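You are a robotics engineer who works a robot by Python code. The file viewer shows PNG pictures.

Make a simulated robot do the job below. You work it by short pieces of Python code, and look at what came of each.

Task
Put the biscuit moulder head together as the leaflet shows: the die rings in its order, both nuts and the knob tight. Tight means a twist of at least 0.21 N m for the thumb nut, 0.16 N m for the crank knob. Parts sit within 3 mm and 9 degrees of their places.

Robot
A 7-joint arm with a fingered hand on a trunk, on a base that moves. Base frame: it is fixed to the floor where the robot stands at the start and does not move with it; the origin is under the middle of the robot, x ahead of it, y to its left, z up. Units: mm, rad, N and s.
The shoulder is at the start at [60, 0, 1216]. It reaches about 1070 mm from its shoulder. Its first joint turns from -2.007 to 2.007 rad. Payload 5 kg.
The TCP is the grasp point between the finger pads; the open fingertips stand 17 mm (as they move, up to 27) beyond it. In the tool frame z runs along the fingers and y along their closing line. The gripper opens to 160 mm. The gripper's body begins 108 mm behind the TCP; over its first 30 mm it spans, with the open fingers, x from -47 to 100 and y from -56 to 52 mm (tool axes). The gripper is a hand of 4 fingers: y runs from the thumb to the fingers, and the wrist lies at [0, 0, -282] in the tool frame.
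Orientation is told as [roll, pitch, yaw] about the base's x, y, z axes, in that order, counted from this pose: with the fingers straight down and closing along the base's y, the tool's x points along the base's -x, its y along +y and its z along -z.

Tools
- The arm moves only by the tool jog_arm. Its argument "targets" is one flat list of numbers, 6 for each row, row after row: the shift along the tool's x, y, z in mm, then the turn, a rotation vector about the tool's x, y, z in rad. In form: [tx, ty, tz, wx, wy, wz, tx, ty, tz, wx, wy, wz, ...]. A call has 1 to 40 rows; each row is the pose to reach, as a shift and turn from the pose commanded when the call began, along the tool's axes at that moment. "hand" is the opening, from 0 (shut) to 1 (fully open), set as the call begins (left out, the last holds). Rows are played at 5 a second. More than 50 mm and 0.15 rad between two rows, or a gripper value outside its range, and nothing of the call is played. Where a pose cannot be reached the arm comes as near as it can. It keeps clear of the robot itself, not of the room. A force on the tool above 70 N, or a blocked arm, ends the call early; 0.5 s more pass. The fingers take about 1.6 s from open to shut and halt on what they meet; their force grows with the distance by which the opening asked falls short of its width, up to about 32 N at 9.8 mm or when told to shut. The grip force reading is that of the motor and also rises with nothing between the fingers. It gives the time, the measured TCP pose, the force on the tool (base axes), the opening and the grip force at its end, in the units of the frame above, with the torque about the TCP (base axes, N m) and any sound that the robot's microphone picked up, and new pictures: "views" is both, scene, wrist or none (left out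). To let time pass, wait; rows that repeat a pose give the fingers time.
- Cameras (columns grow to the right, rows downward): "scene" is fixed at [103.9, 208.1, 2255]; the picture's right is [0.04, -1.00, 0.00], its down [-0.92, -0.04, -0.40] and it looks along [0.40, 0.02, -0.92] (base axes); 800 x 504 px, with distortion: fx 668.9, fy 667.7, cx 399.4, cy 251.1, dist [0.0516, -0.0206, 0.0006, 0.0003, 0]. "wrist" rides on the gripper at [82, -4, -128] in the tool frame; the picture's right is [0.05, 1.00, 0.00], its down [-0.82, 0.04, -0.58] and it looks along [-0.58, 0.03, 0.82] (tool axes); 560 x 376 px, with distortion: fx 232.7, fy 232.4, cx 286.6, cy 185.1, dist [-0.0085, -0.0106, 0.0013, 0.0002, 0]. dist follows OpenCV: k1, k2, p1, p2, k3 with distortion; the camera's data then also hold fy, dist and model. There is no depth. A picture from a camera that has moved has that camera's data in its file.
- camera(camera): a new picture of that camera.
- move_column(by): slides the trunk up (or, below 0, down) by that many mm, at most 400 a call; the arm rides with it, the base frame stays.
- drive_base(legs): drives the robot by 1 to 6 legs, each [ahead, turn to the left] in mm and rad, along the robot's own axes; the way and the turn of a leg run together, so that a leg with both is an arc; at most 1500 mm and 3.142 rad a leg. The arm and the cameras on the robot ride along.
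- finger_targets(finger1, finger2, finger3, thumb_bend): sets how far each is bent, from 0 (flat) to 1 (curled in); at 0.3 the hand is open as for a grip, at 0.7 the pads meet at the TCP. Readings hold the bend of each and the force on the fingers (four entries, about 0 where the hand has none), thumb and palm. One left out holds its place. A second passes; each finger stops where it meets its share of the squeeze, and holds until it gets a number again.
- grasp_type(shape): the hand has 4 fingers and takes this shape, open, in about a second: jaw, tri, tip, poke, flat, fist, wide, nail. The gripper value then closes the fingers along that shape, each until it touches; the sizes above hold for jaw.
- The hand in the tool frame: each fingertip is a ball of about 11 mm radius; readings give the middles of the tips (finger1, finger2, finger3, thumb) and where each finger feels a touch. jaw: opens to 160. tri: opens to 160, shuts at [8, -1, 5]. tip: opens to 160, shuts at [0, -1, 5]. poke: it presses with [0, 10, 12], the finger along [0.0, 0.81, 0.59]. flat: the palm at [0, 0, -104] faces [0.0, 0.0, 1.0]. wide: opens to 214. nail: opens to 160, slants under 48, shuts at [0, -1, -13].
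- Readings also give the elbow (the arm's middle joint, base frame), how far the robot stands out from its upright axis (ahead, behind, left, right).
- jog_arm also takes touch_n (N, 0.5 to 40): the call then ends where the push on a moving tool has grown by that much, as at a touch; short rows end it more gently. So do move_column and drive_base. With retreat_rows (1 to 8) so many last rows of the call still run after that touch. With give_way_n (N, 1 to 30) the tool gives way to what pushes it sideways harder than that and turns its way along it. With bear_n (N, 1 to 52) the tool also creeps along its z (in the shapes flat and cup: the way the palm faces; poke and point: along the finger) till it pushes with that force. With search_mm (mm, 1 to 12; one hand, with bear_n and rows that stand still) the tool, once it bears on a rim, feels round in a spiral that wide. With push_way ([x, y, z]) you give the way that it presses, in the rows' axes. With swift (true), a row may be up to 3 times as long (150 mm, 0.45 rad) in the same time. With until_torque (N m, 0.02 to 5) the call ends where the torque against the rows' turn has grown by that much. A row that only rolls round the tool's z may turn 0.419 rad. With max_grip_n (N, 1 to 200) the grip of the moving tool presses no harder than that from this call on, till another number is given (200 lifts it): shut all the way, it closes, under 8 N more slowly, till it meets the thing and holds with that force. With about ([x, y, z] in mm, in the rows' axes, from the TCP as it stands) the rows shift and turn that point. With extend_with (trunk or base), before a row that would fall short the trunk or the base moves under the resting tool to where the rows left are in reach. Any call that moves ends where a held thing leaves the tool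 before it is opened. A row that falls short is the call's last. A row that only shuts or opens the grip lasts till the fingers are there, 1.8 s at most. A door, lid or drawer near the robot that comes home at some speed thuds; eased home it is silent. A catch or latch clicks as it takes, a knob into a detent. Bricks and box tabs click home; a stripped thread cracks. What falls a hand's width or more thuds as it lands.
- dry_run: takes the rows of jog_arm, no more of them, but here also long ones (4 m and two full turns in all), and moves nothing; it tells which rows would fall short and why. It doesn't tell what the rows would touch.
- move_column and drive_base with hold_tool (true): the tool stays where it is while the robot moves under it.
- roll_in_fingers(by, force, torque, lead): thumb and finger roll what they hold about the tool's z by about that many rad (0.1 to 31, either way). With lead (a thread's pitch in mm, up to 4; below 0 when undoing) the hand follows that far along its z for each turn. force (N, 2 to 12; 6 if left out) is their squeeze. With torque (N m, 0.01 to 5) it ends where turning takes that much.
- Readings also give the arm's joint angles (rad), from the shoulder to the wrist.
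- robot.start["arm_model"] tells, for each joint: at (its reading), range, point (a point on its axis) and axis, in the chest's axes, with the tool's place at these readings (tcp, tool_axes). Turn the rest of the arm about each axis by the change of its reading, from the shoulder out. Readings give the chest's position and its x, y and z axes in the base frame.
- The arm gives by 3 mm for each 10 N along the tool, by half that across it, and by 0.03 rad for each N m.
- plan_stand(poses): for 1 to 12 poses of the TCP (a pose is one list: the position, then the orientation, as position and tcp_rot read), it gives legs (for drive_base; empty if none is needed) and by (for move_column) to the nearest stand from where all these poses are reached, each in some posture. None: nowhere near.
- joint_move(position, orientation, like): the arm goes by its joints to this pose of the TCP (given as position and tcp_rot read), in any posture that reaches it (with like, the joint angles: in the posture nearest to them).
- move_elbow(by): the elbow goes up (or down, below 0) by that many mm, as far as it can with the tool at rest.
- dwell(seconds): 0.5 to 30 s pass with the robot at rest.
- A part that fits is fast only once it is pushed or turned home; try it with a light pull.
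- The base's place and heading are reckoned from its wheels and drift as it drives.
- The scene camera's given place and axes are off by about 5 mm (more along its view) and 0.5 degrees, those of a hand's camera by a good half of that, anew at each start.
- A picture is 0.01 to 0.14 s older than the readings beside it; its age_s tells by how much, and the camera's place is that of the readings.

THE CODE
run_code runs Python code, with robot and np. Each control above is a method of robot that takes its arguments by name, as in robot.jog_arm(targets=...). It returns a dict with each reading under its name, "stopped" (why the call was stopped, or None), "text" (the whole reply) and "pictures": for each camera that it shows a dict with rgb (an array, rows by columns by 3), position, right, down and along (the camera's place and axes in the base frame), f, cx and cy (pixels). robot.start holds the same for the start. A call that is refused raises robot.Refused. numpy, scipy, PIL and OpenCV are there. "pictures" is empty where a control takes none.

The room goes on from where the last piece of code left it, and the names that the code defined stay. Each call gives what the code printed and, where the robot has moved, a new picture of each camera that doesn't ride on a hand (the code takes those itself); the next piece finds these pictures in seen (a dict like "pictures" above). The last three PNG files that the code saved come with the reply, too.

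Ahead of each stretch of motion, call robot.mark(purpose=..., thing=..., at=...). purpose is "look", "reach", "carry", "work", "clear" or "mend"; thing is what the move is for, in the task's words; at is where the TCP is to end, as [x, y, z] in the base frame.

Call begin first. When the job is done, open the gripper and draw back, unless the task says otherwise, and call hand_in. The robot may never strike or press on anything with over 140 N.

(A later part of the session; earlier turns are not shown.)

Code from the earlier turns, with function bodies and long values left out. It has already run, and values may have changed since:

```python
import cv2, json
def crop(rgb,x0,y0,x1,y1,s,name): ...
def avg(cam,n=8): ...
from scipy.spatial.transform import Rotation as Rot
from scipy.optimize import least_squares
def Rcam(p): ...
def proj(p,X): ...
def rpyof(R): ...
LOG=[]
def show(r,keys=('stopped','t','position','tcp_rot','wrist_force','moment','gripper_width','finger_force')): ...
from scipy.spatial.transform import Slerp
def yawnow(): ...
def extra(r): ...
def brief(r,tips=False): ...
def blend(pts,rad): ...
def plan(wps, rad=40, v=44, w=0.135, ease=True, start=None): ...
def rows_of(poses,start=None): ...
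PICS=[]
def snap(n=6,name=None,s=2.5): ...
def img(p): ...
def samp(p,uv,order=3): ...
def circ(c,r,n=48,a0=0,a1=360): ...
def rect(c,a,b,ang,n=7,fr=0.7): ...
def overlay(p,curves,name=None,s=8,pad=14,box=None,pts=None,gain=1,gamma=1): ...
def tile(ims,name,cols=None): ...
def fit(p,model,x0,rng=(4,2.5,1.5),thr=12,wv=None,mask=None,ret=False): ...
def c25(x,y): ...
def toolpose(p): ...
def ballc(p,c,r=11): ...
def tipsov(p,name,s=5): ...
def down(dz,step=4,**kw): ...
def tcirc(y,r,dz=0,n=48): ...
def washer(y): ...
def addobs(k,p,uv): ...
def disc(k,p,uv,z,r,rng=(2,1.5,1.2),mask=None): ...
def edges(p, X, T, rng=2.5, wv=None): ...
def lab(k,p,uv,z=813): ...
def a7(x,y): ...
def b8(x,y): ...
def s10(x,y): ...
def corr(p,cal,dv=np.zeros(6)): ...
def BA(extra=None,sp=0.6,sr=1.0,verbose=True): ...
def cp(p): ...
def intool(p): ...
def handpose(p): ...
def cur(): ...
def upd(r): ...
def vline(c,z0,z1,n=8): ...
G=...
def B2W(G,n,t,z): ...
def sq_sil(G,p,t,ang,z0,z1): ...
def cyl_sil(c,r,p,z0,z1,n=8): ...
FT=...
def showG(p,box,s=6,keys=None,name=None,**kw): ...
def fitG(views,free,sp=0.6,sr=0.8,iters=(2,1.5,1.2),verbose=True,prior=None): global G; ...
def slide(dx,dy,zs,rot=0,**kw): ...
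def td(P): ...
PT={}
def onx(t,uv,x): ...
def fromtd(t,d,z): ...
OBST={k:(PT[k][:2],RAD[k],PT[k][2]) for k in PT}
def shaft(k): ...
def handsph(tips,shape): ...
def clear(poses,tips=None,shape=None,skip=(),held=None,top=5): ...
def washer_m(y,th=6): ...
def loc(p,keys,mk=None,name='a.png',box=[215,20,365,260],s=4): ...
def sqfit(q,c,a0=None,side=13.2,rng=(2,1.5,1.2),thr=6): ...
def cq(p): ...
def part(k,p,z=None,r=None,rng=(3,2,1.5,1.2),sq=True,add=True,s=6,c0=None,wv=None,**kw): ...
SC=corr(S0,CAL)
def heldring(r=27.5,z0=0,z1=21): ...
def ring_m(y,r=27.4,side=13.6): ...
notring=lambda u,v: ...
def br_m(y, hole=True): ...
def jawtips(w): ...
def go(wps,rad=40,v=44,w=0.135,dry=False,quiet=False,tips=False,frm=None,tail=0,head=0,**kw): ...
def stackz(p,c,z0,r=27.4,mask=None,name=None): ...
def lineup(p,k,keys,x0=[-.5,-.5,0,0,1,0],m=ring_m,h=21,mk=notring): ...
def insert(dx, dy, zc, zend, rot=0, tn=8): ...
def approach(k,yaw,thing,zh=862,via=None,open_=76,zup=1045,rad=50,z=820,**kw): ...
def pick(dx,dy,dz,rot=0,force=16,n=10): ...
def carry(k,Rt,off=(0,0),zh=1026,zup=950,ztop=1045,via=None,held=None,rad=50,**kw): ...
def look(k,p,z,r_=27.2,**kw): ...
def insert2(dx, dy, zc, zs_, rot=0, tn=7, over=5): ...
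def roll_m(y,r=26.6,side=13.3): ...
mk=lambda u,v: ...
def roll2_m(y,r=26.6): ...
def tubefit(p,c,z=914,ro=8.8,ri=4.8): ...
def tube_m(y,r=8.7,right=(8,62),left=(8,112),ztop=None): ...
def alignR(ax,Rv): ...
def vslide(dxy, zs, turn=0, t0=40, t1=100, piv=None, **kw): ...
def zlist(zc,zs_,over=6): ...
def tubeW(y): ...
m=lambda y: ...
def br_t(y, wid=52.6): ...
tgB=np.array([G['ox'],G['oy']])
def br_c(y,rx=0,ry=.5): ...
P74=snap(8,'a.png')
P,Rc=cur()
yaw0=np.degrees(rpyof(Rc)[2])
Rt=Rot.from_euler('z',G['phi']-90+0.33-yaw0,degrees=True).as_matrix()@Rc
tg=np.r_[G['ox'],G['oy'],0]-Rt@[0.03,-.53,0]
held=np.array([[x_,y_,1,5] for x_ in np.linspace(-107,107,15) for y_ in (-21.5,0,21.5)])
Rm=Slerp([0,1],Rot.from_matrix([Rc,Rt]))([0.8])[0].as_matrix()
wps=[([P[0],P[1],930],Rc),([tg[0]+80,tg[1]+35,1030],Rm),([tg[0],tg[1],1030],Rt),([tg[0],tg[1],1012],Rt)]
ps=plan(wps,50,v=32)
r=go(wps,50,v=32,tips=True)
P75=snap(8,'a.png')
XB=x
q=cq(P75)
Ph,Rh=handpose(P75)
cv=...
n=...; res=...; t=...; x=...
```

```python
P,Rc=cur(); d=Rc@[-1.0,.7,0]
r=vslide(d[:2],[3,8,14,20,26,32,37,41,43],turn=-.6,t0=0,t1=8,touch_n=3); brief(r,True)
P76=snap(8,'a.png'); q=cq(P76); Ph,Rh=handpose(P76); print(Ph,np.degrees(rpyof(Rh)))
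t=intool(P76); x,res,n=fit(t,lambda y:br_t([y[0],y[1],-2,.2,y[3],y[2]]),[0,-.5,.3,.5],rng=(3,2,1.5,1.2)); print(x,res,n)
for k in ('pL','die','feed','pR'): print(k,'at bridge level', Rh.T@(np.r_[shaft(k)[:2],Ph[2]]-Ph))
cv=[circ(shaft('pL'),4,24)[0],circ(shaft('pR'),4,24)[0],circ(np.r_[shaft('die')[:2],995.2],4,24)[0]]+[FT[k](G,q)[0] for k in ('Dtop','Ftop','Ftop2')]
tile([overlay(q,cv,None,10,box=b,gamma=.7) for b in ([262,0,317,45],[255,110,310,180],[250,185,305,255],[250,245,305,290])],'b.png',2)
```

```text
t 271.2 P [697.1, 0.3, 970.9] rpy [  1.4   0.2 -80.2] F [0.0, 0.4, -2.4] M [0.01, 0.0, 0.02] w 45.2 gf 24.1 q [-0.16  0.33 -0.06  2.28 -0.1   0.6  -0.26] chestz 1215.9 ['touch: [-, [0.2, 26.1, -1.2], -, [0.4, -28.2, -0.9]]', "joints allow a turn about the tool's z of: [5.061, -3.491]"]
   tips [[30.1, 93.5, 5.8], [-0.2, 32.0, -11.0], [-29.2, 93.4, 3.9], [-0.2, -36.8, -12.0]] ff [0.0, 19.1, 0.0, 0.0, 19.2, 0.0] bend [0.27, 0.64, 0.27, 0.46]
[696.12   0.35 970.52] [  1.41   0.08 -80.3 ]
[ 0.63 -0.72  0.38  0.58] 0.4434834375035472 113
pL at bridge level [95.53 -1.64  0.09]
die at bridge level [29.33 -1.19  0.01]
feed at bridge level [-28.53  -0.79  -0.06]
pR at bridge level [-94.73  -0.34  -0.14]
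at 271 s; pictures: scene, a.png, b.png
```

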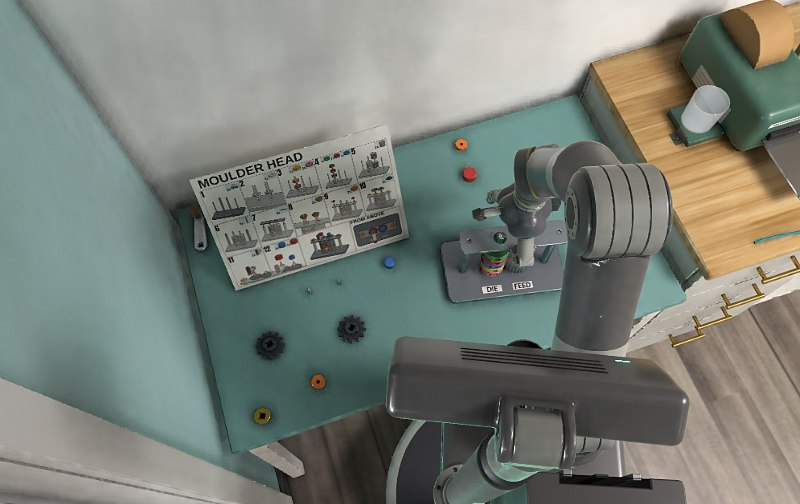

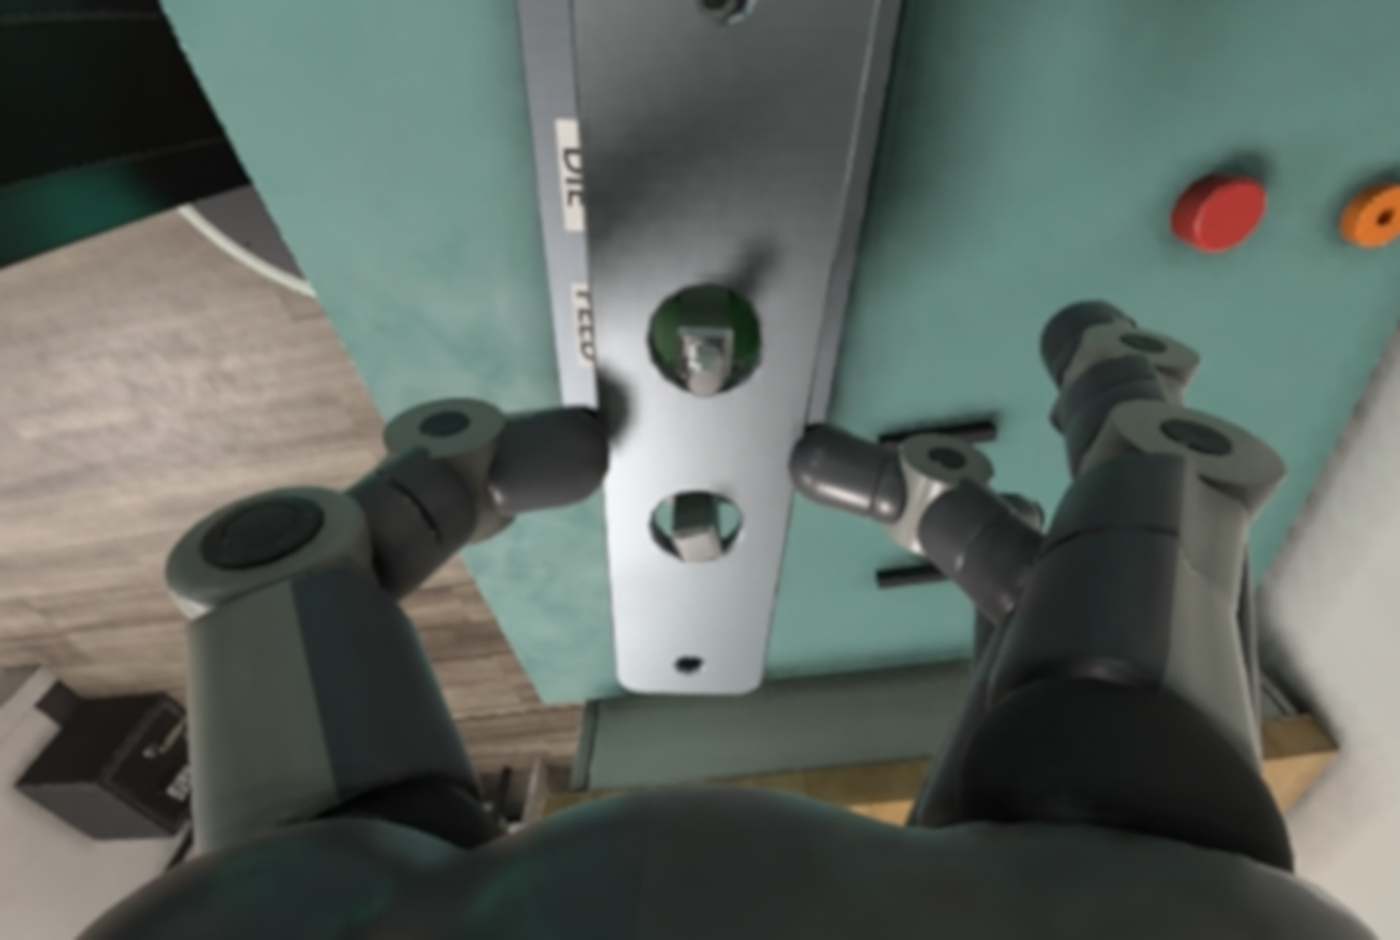

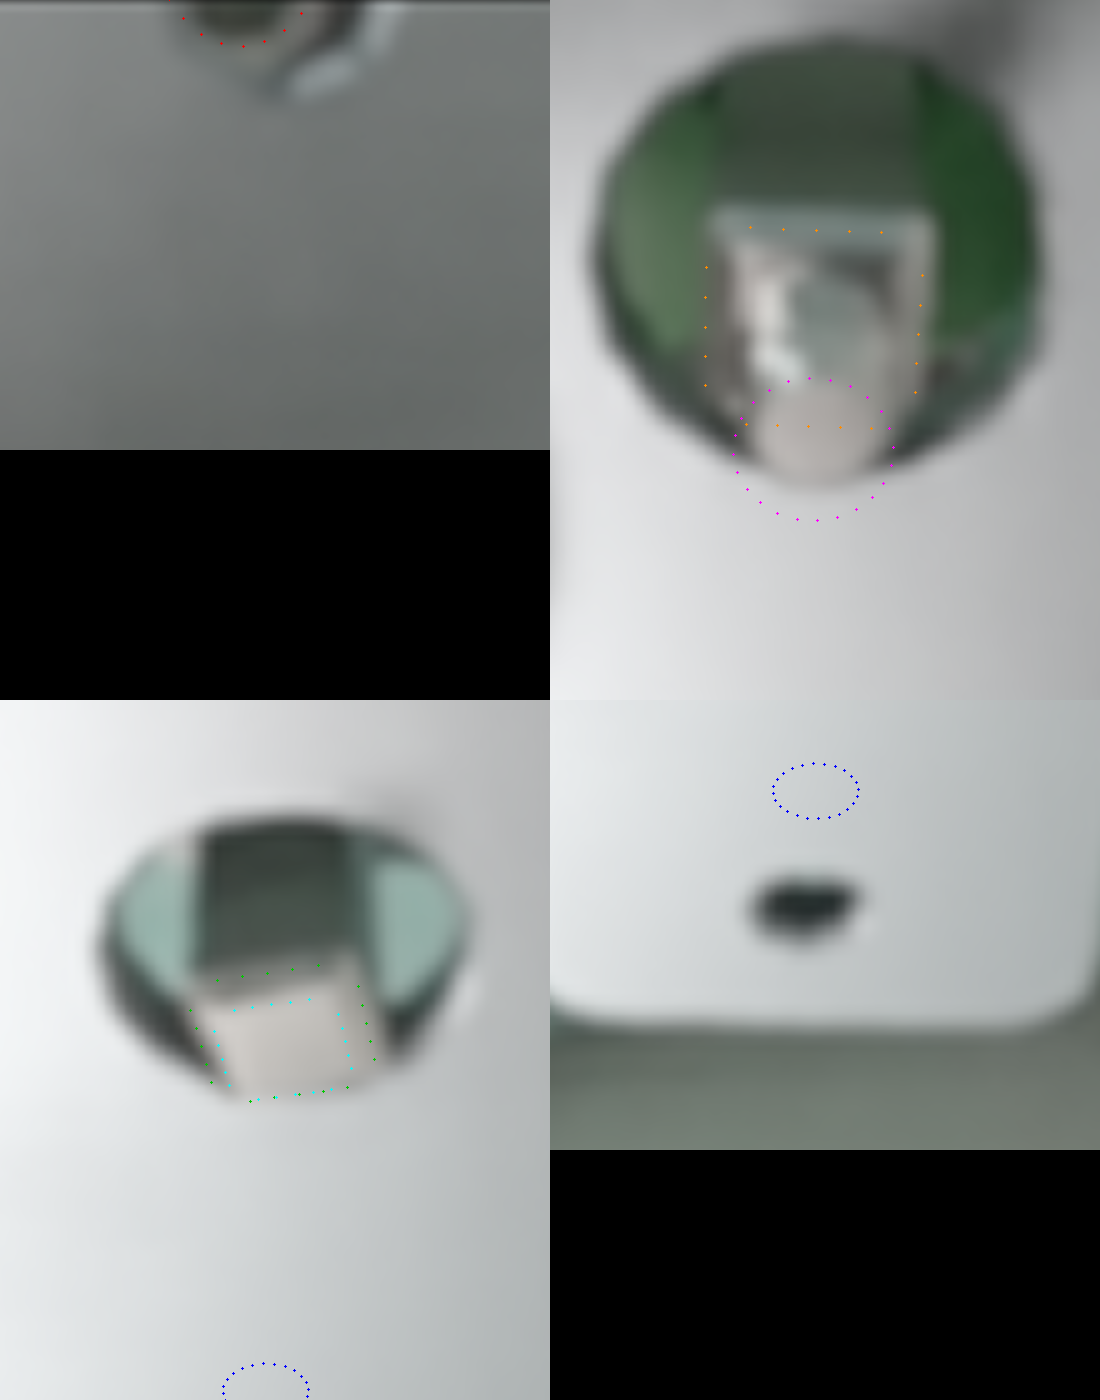

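```python
P,Rc=cur(); d=Rc@[.5,-.15,0]
r=vslide(d[:2],[.5,2,4,6,8,10,12.5,16,20,24,27.5,30,32,33.5,35,36.5,38],turn=.7,t0=-1,t1=2,touch_n=5); brief(r,True)
P77=snap(8,'a.png'); t=intool(P77); cq(P77); t=intool(P77)
x,res,n=fit(t,br_t,XB,rng=(6,4,3,2,1.5,1.2)); print('bridge in tool',x,res,n)
```

```text
t 274.5 P [696.7, 0.4, 943.4] rpy [  1.4   0.2 -79.5] F [-1.2, 2.2, -1.0] M [0.02, 0.01, -0.04] w 45.3 gf 23.6 q [-0.14  0.4  -0.05  2.28 -0.07  0.51 -0.26] chestz 1215.9 ['touch: [-, [-0.2, 26.5, -1.2], -, [-0.9, -28.0, -0.9]]', "joints allow a turn about the tool's z of: [4.887, -3.491]", "stopped in row 14: the force on the tool changed by as much as was asked; the commanded pose now lies on the row's line, as far along as the tool got"]
   tips [[30.1, 93.5, 5.8], [-0.2, 32.0, -11.0], [-29.2, 93.4, 3.9], [-0.2, -36.8, -12.0]] ff [0.1, 19.5, 0.2, 0.0, 19.6, 0.1] bend [0.27, 0.64, 0.27, 0.46]
bridge in tool [ 1.01 -0.92 -2.24  0.5   0.29  0.65] 0.3349817109153033 91
at 274 s; pictures: scene, a.png
```

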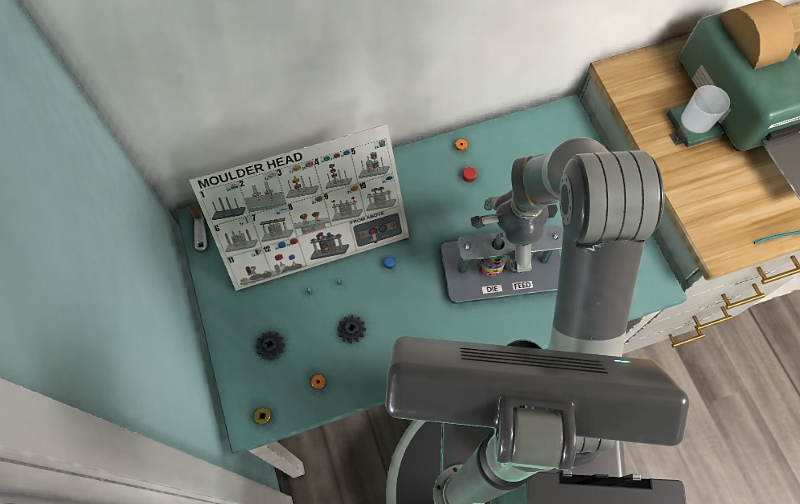

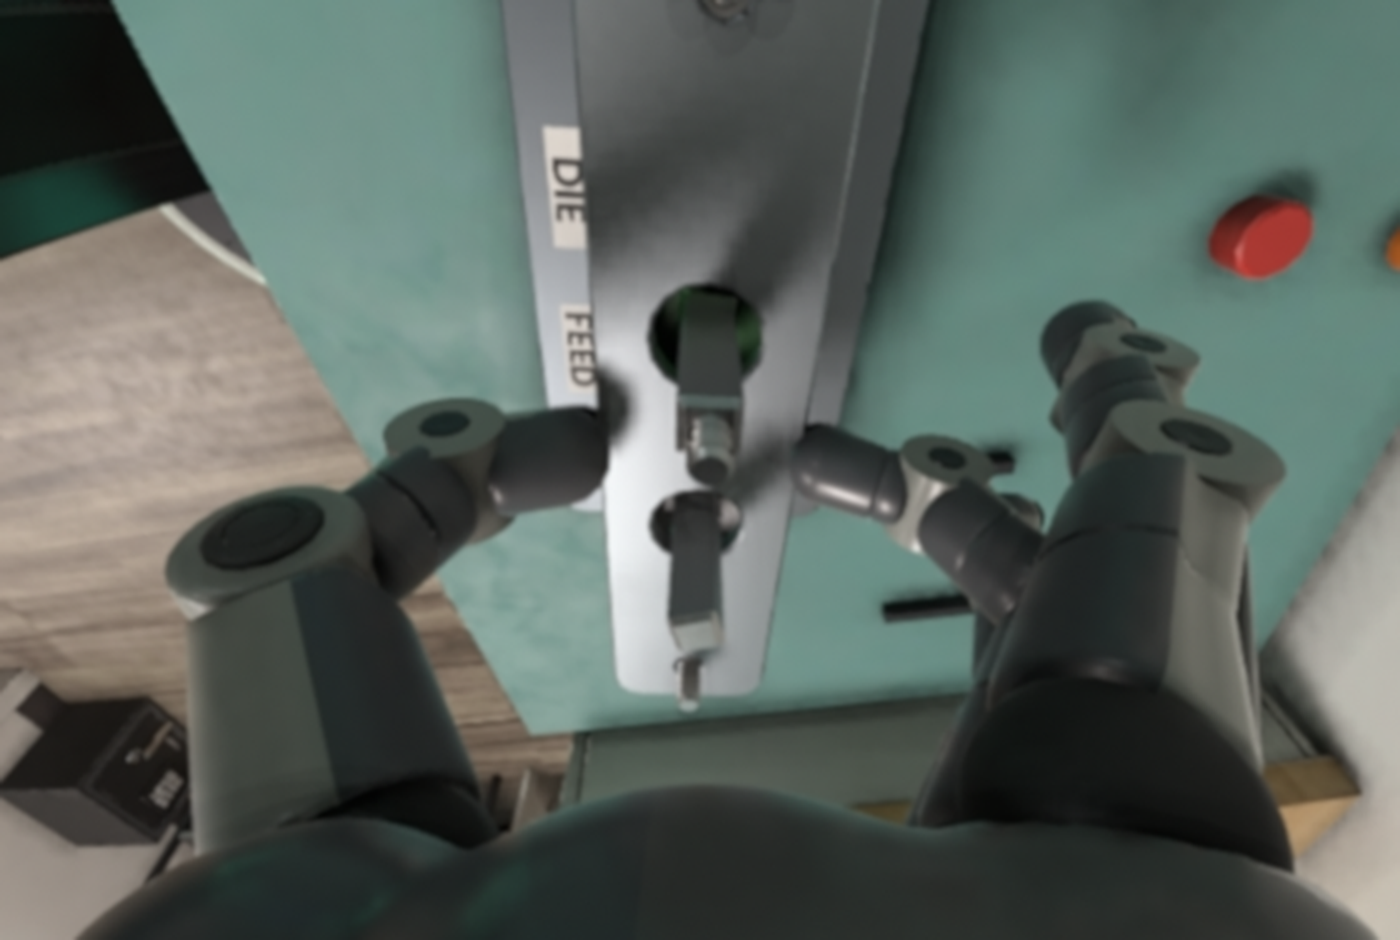

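```python
t=intool(P77)
cv=[br_t(x)[0]]+[rect([29.6,-.3,x[2]+d_],12,12,0,n=9,fr=1)[0] for d_ in (6,9,12)]+[circ([x[0]-29,x[1]-.3,x[2]+6],13.2,40)[0]]
tile([overlay(t,cv,None,14,box=[255,105,312,165],gamma=.55),overlay(t,cv,None,14,box=[250,188,307,248],gamma=.7)],'b.png')
s=avg('scene'); crop(s['rgb'],430,190,590,310,8,'a.png')
for l in LOG[-32:-14]: print(l['t'],l['position'],l['shape'],l['gripper_width'])
```

```text
0.7173135079716105
198.2 [678.1, 94.8, 1075.6] fingers 24.9
199.1 [675.5, 95.1, 1063.5] fingers 24.9
206.9 [675.1, 92.1, 908.3] fingers 24.9
208.5 [676.3, 90.0, 908.1] jaw 46.4
211.6 [613.2, 441.3, 943.4] jaw 47.2
212.8 [610.8, 441.9, 892.5] jaw 47.2
215.0 [610.8, 441.9, 892.6] jaw 12.8
219.1 [711.1, -94.5, 1072.7] jaw 10.6
219.9 [714.4, -91.3, 1063.5] jaw 10.2
227.4 [710.0, -92.9, 911.8] jaw 9.1
229.0 [709.8, -92.8, 912.1] jaw 47.7
231.8 [851.0, 99.3, 854.8] jaw 66.1
234.5 [854.1, 102.7, 819.2] jaw 66.0
237.1 [854.5, 102.7, 819.4] jaw 47.0
238.5 [857.5, 89.2, 846.9] jaw 59.3
239.4 [857.8, 89.3, 846.7] nail 159.8
243.3 [858.2, 90.9, 829.5] nail 54.0
245.7 [857.3, 91.4, 806.5] nail 54.0
at 274 s; pictures: b.png, a.png
```

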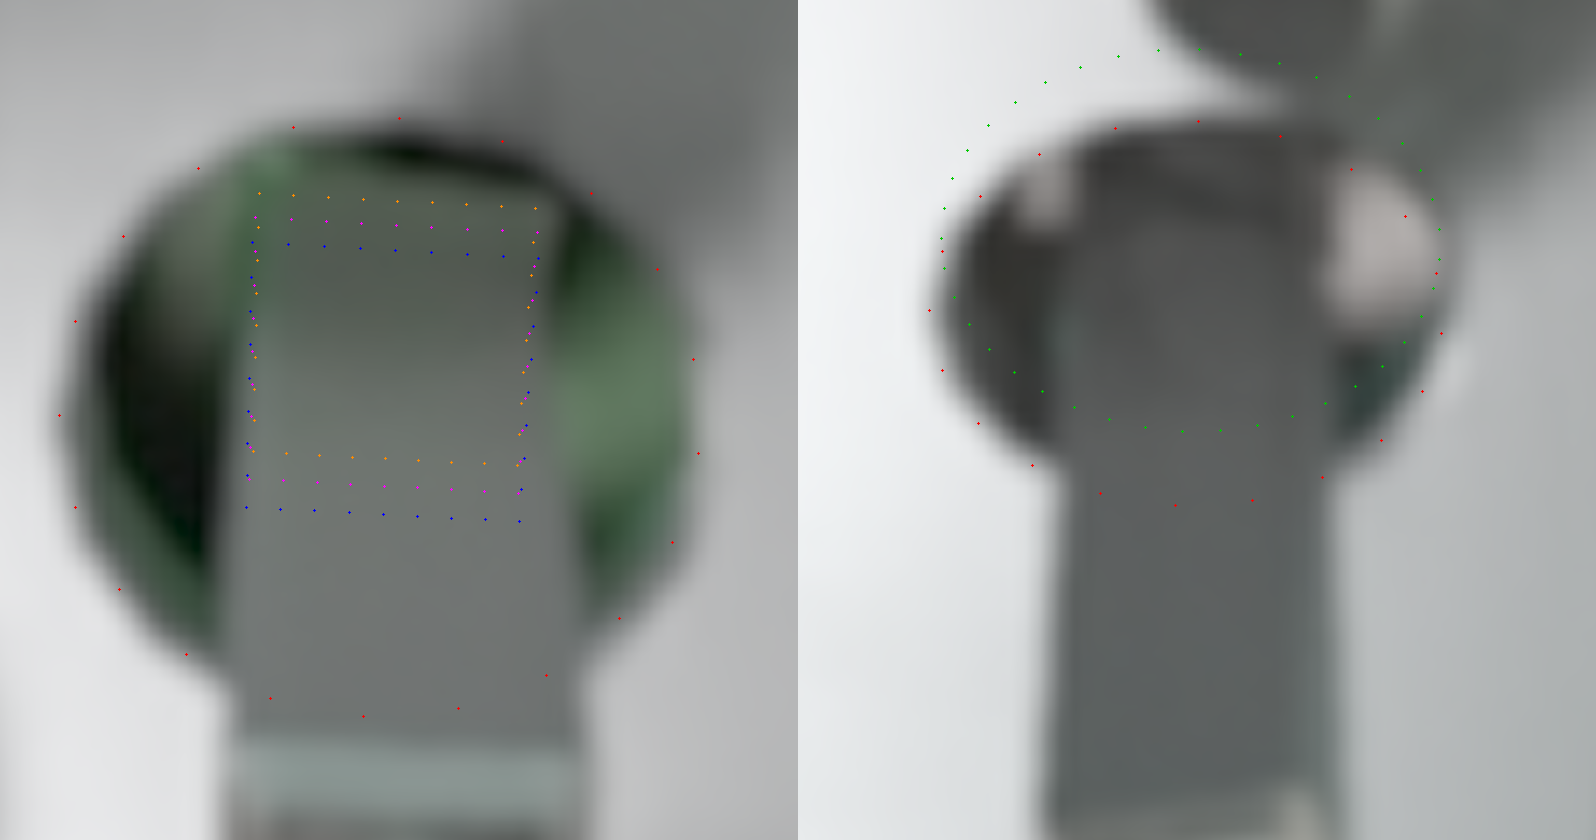

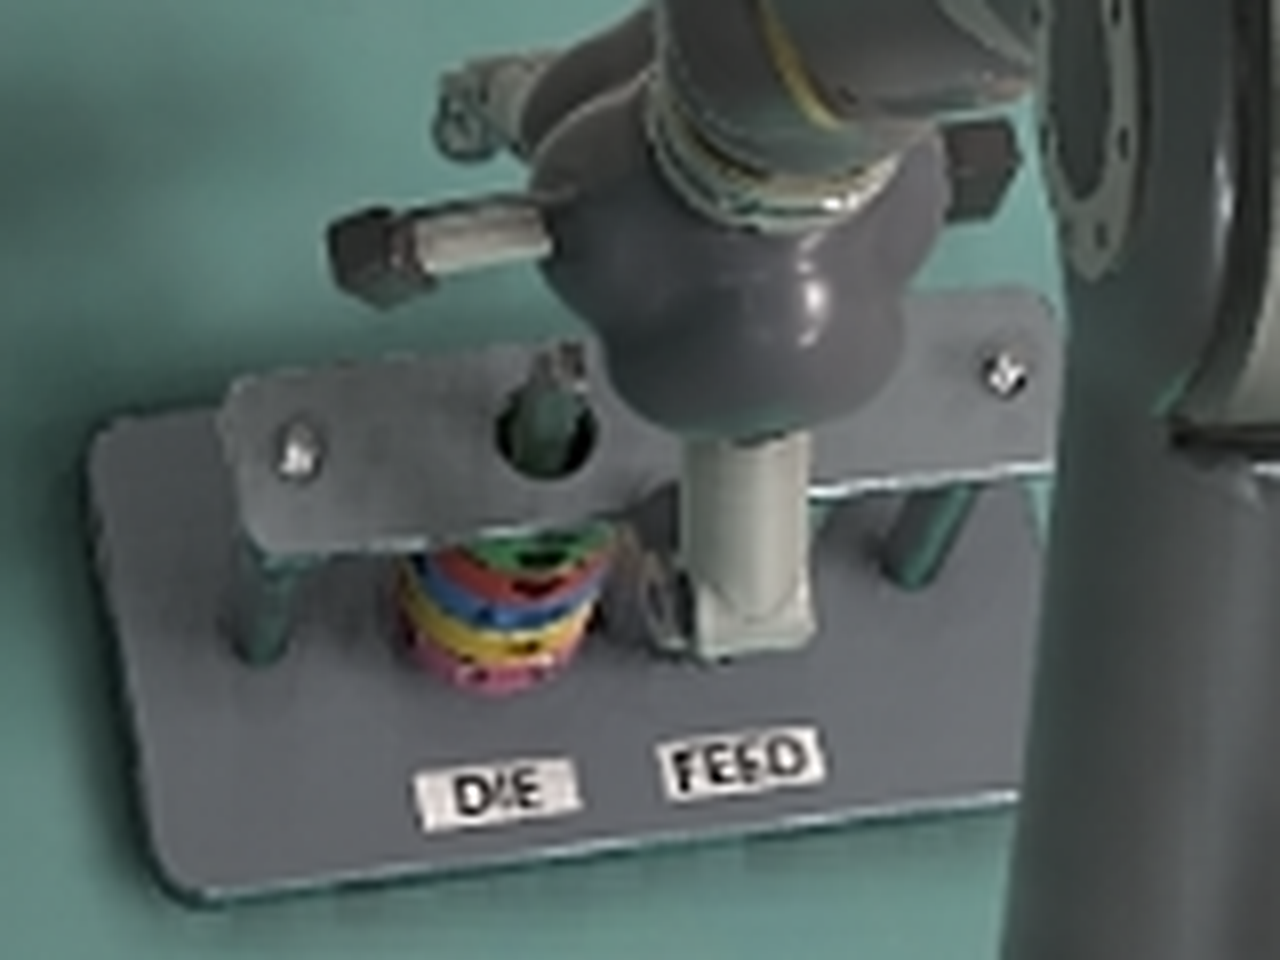

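```python
robot.mark(purpose='work',thing='bridge plate',at=[696.,1.,939.])
r=vslide([-.2,.4],[1.5,3,4.5,6,7.5,9,10.5],touch_n=9); brief(r,True)
P78=snap(6); cq(P78); t=intool(P78)
x,res,n=fit(t,br_t,XB,rng=(6,4,3,2,1.5,1.2)); print('bridge in tool',x,res,n)
cv=[br_t(x)[0]]+[rect([29.6,-.3,x[2]+d_],12,12,0,n=9,fr=1)[0] for d_ in (6,9,12)]
tile([overlay(t,cv,None,10,box=[255,105,312,165],gamma=.55),overlay(t,cv,None,10,box=[250,230,307,290],gamma=.7)],'b.png')
```

```text
t 275.8 P [696.7, 0.3, 943.2] rpy [  1.4   0.2 -79.5] F [-0.4, 4.1, 0.7] M [0.02, 0.04, -0.05] w 45.3 gf 23.8 q [-0.14  0.4  -0.05  2.28 -0.07  0.51 -0.26] chestz 1215.9 ['touch: [-, [0.9, 26.3, -1.4], -, [-0.8, -28.4, -0.9]]', "joints allow a turn about the tool's z of: [4.887, -3.491]", "stopped in row 4: the force on the tool changed by as much as was asked; the commanded pose now lies on the row's line, as far along as the tool got"]
   tips [[30.1, 93.5, 5.8], [-0.2, 32.0, -11.0], [-29.2, 93.4, 3.9], [-0.2, -36.8, -12.0]] ff [0.0, 19.9, 0.1, 0.0, 20.0, 0.1] bend [0.27, 0.64, 0.27, 0.46]
bridge in tool [ 0.06 -0.8  -0.54  0.33 -0.15  0.51] 0.3291375234506879 95
at 276 s; pictures: scene, b.png
```

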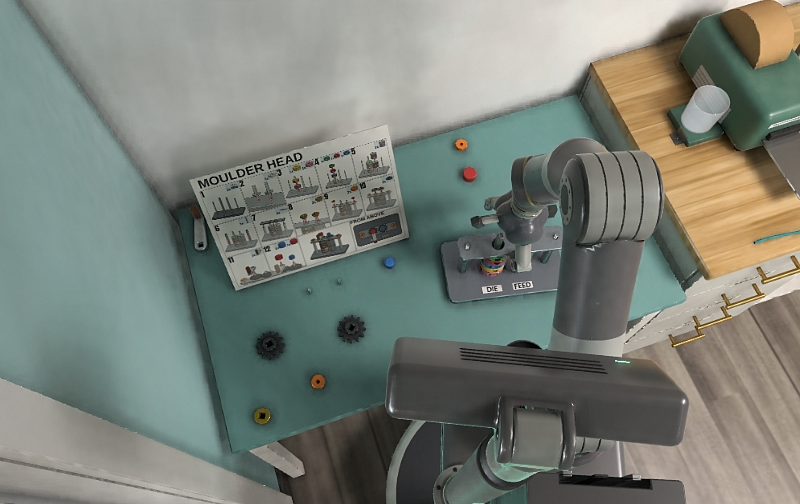

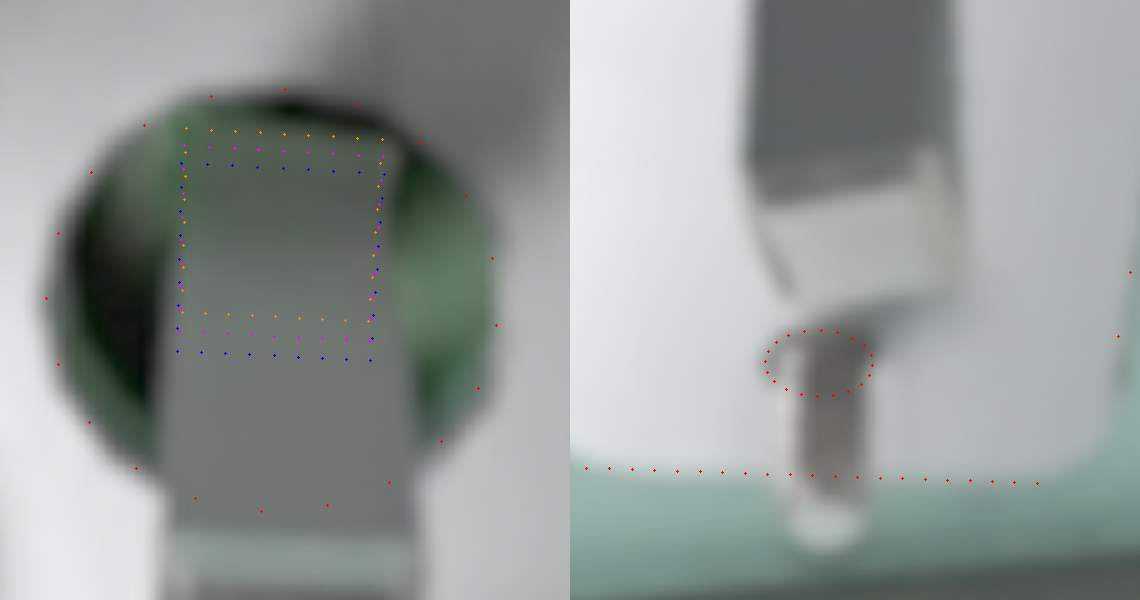

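```python
print(len(PICS))
ims=[]
for i in range(50,63):
    p=PICS[i]; print(i,p['r']['t'],p['r']['position'],np.round(np.degrees(p['r']['tcp_rot'])),p['r']['gripper_width'])
    ims.append(cv2.putText(p['rgb'].copy(),str(i),(5,25),0,.8,(255,255,0),2))
tile(ims[1:],'a.png',3)
```

```text
79
50 191.5 [639.2, 376.2, 891.5] [ -0.   0. -75.] 42.9
51 194.5 [639.3, 376.2, 891.7] [  0.   0. -75.] 4.9
52 195.5 [639.2, 376.2, 891.7] [  0.   0. -75.] 24.0
53 198.2 [678.1, 94.8, 1075.6] [  0.  -0. -80.] 24.9
54 199.1 [675.5, 95.1, 1063.5] [  7.  -0. -80.] 24.9
55 206.9 [675.1, 92.1, 908.3] [  7.  -0. -60.] 24.9
56 208.5 [676.3, 90.0, 908.1] [  6.  -0. -60.] 46.4
57 211.6 [613.2, 441.3, 943.4] [  5.  -0. -72.] 47.2
58 215.0 [610.8, 441.9, 892.6] [  5.  -0. -72.] 12.8
59 219.1 [711.1, -94.5, 1072.7] [   5.    0. -100.] 10.6
60 219.9 [714.4, -91.3, 1063.5] [   2.   -0. -100.] 10.2
61 227.4 [710.0, -92.9, 911.8] [   2.   -0. -100.] 9.1
62 229.0 [709.8, -92.8, 912.1] [   2.   -0. -100.] 47.7
at 276 s; pictures: a.png
```

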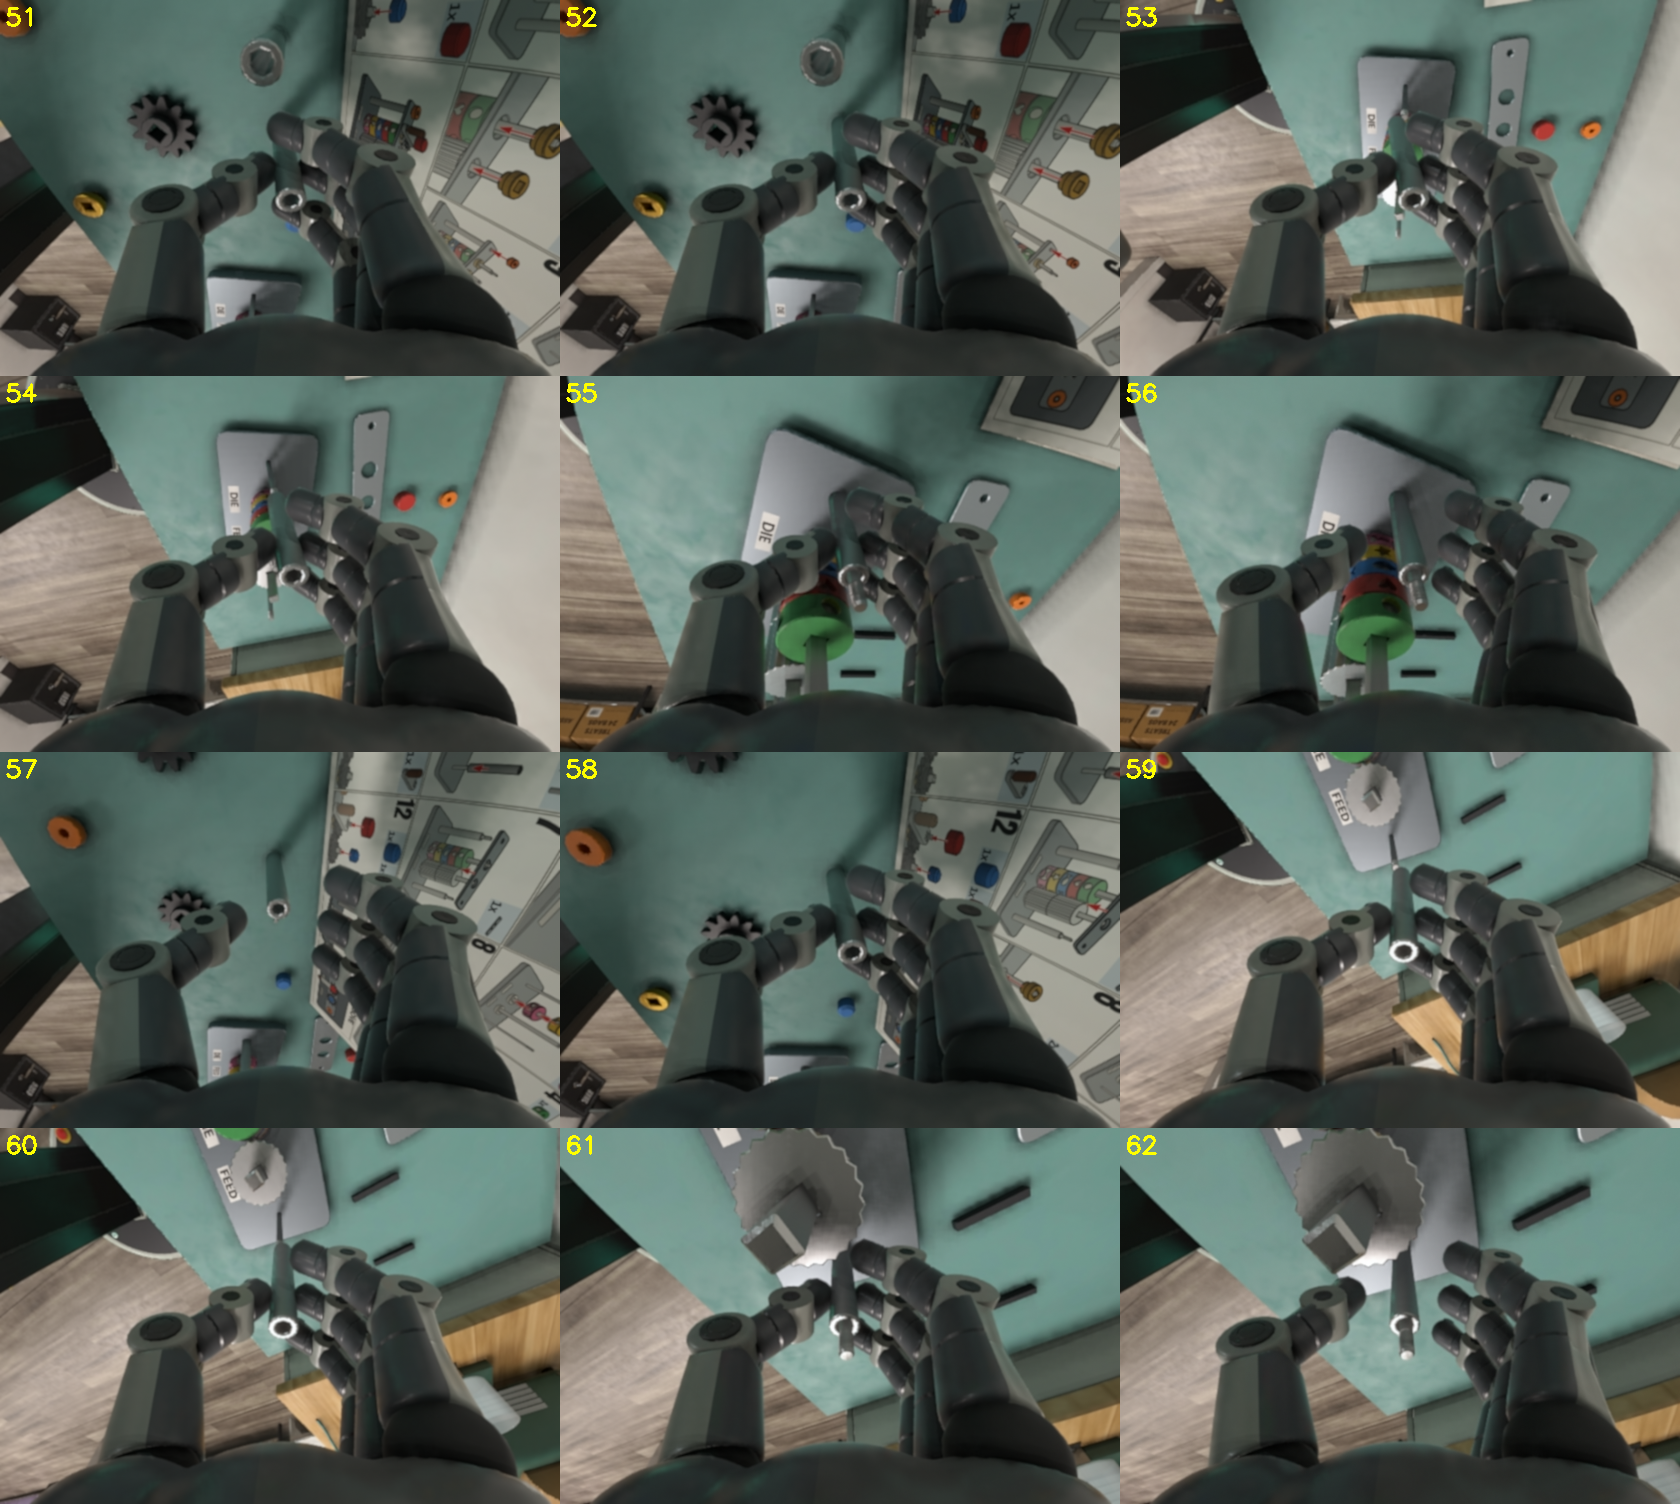

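```python
ims=[]
def zc_(k,z,r): return circ(np.r_[shaft(k)[:2],z],r,40)[0]
for p,k in ((PICS[62],'pR'),(PICS[56],'pL'),(P78,'pR'),(P75,'pR')):
    q=cq(p); c=proj(q,np.r_[shaft(k)[:2],944]).astype(int)
    ims.append(overlay(q,[zc_(k,932,8.5),zc_(k,936,8.5),zc_(k,957.9,3),zc_(k,944.6,4.8)],None,9,box=[c[0]-24,c[1]-38,c[0]+24,c[1]+32],gamma=.7))
tile(ims,'a.png',4)
for p,k in ((PICS[62],'pR'),(PICS[56],'pL')):
    q=cq(p); print(handpose(p)[0])
```

```text
[709.41 -92.37 911.08]
[674.16  89.54 907.28]
at 276 s; pictures: a.png
```

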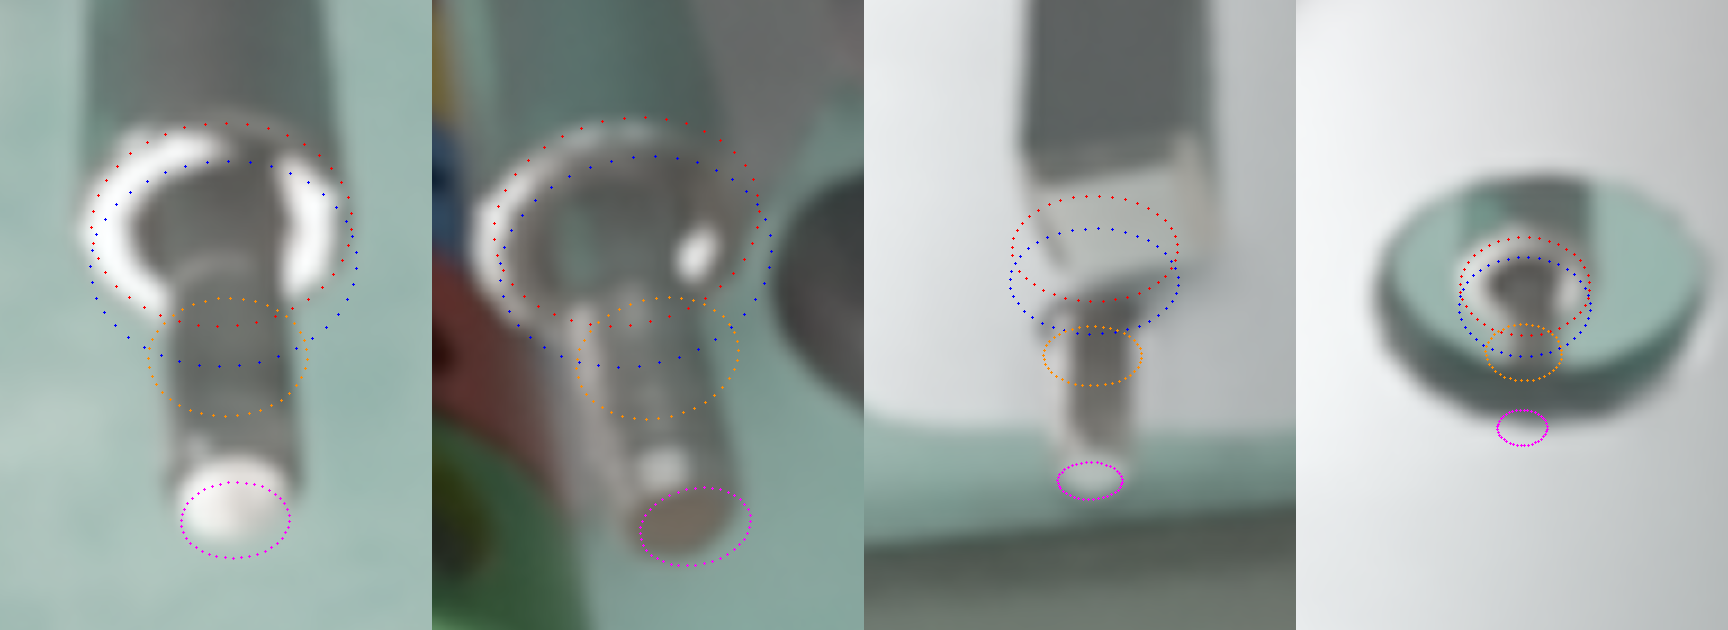

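```python
def views(c,r,zt,nmax=6,minang=0):
    out=[]
    for i,p in enumerate(PICS):
        q=cp(p); d=np.r_[c[:2],zt]-q['position']; 
        if d@q['along']<30: continue
        u=proj(q,np.r_[c[:2],zt]); sz=232*r/(d@q['along'])
        Xc=d@Rcam(q)
        if abs(Xc[0]/Xc[2])>1.25 or abs(Xc[1]/Xc[2])>.85: continue
        ang=np.degrees(np.arctan2(np.hypot(*d[:2]),-d[2]))
        if 10<u[0]<550 and 8<u[1]<290 and ang>=minang: out.append((sz,i,u,ang))
    out.sort(key=lambda a:-a[0]); return out[:nmax]
def gallery(c,r,zt,nmax=6,minang=0,px=280,curves=None,gamma=.75,f=1.9):
    ims=[]
    for sz,i,u,ang in views(c,r,zt,nmax,minang):
        h=int(sz*f); b=[int(u[0])-h,int(u[1])-h,int(u[0])+h,int(u[1])+h]
        im=overlay(cp(PICS[i]),curves or [np.r_[c[:2],zt][None]],None,px/(2*h),box=b,gamma=gamma)
        ims.append(cv2.putText(im,'%d %d'%(i,ang),(3,18),0,.6,(255,255,0),2))
    return ims
ims=gallery(PT['bushR'],16.4,815,12,20)+gallery(PT['bushL'],16.4,815,6)+gallery(PT['nutL'],14.6,811,6,20)
tile(ims,'a.png',6)
```

```text
at 276 s; pictures: a.png
```

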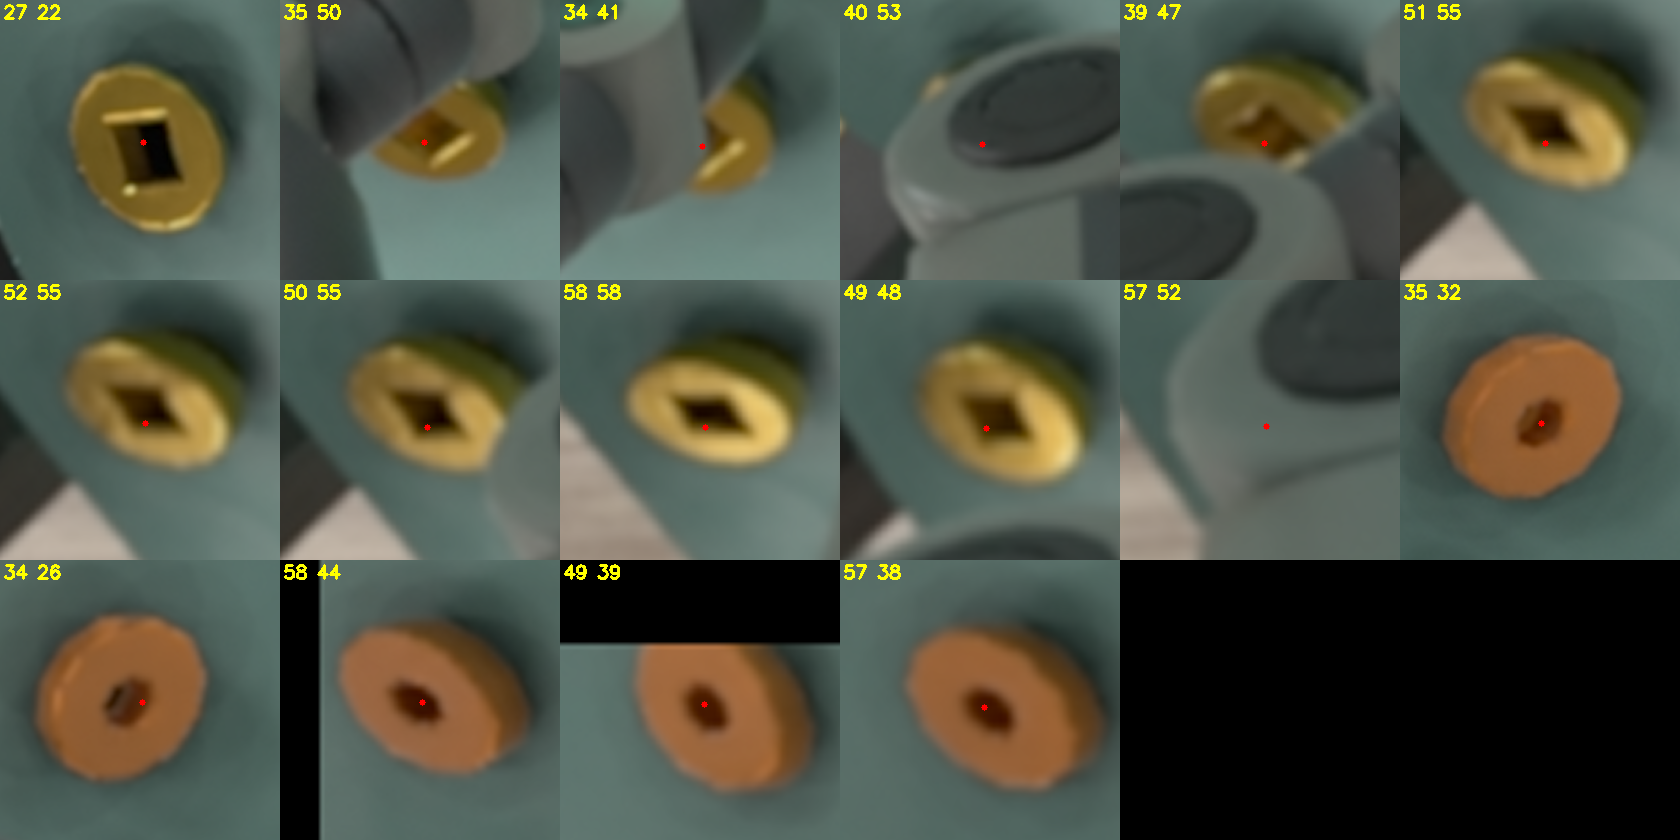

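```python
def mfit(ps,model,x0,rng=(4,3,2,1.5),thr=10,wv=None):
    x=np.array(x0,float); qs=[cq(p) if 'r' in p else p for p in ps]
    for g in rng:
        E=[]
        for q in qs:
            X,T=model(x); e,n,st=edges(q,X,T,g,wv); E.append((q,e,n,st>thr))
        f=lambda y:np.concatenate([((proj(q,model(y)[0])-e)*n).sum(1)[ok] for q,e,n,ok in E])
        s=least_squares(f,x,loss='soft_l1',f_scale=.25); x=s.x
    return x,np.median(np.abs(s.fun)),len(s.fun)
def bush_m(y):
    a=circ(y[:3],y[3],36); b=rect(y[:3],y[4],y[4],y[5],n=5,fr=.6); return np.vstack([a[0],b[0]]),np.vstack([a[1],b[1]])
ps=[PICS[i] for i in (27,51,52,58,49)]
x,res,n=mfit(ps,bush_m,[447.9,213.6,812,16.4,14.5,17]); print(x,res,n); BUR=x
cv=[bush_m(x)[0],circ([x[0],x[1],x[2]-5],x[3],36)[0],circ([x[0],x[1],797],12.6,36)[0]]
ims=[overlay(cp(p),cv,None,13,pad=4,gamma=.6) for p in ps]
s=avg('scene'); s2=dict(SC); s2['rgb']=s['rgb']; s2.pop('spl',None); s2.pop('f32',None)
x2,res,n=fit(s2,lambda y:bush_m([y[0],y[1],x[2],y[2],x[4],y[3]]),[328,512,16.4,0],rng=(3,2,1.5,1.2)); print(x2,res,n)
ims.append(overlay(s2,[bush_m([x2[0],x2[1],x[2],x2[2],x[4],x2[3]])[0]],None,14,pad=5,gamma=.7))
tile(ims,'a.png',3); SCN=s2
```

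```text
[445.65 212.74 809.72  16.68  12.86  15.71] 0.5144078688903212 240
0.7174254400634815
[327.29 510.55  16.66   0.12] 0.11148309688590062 56
at 276 s; pictures: none, as the robot has not moved
```

```python
tile(ims,'b.png',3); print([i.shape for i in ims])
```

```text
[(819, 780, 3), (429, 533, 3), (429, 533, 3), (390, 520, 3), (390, 455, 3), (364, 364, 3)]
at 276 s; pictures: none, as the robot has not moved
```

```python
ims[0]=cv2.resize(ims[0],None,fx=.52,fy=.52,interpolation=cv2.INTER_AREA); tile(ims,'a.png',3)
```

```text
at 276 s; pictures: a.png
```

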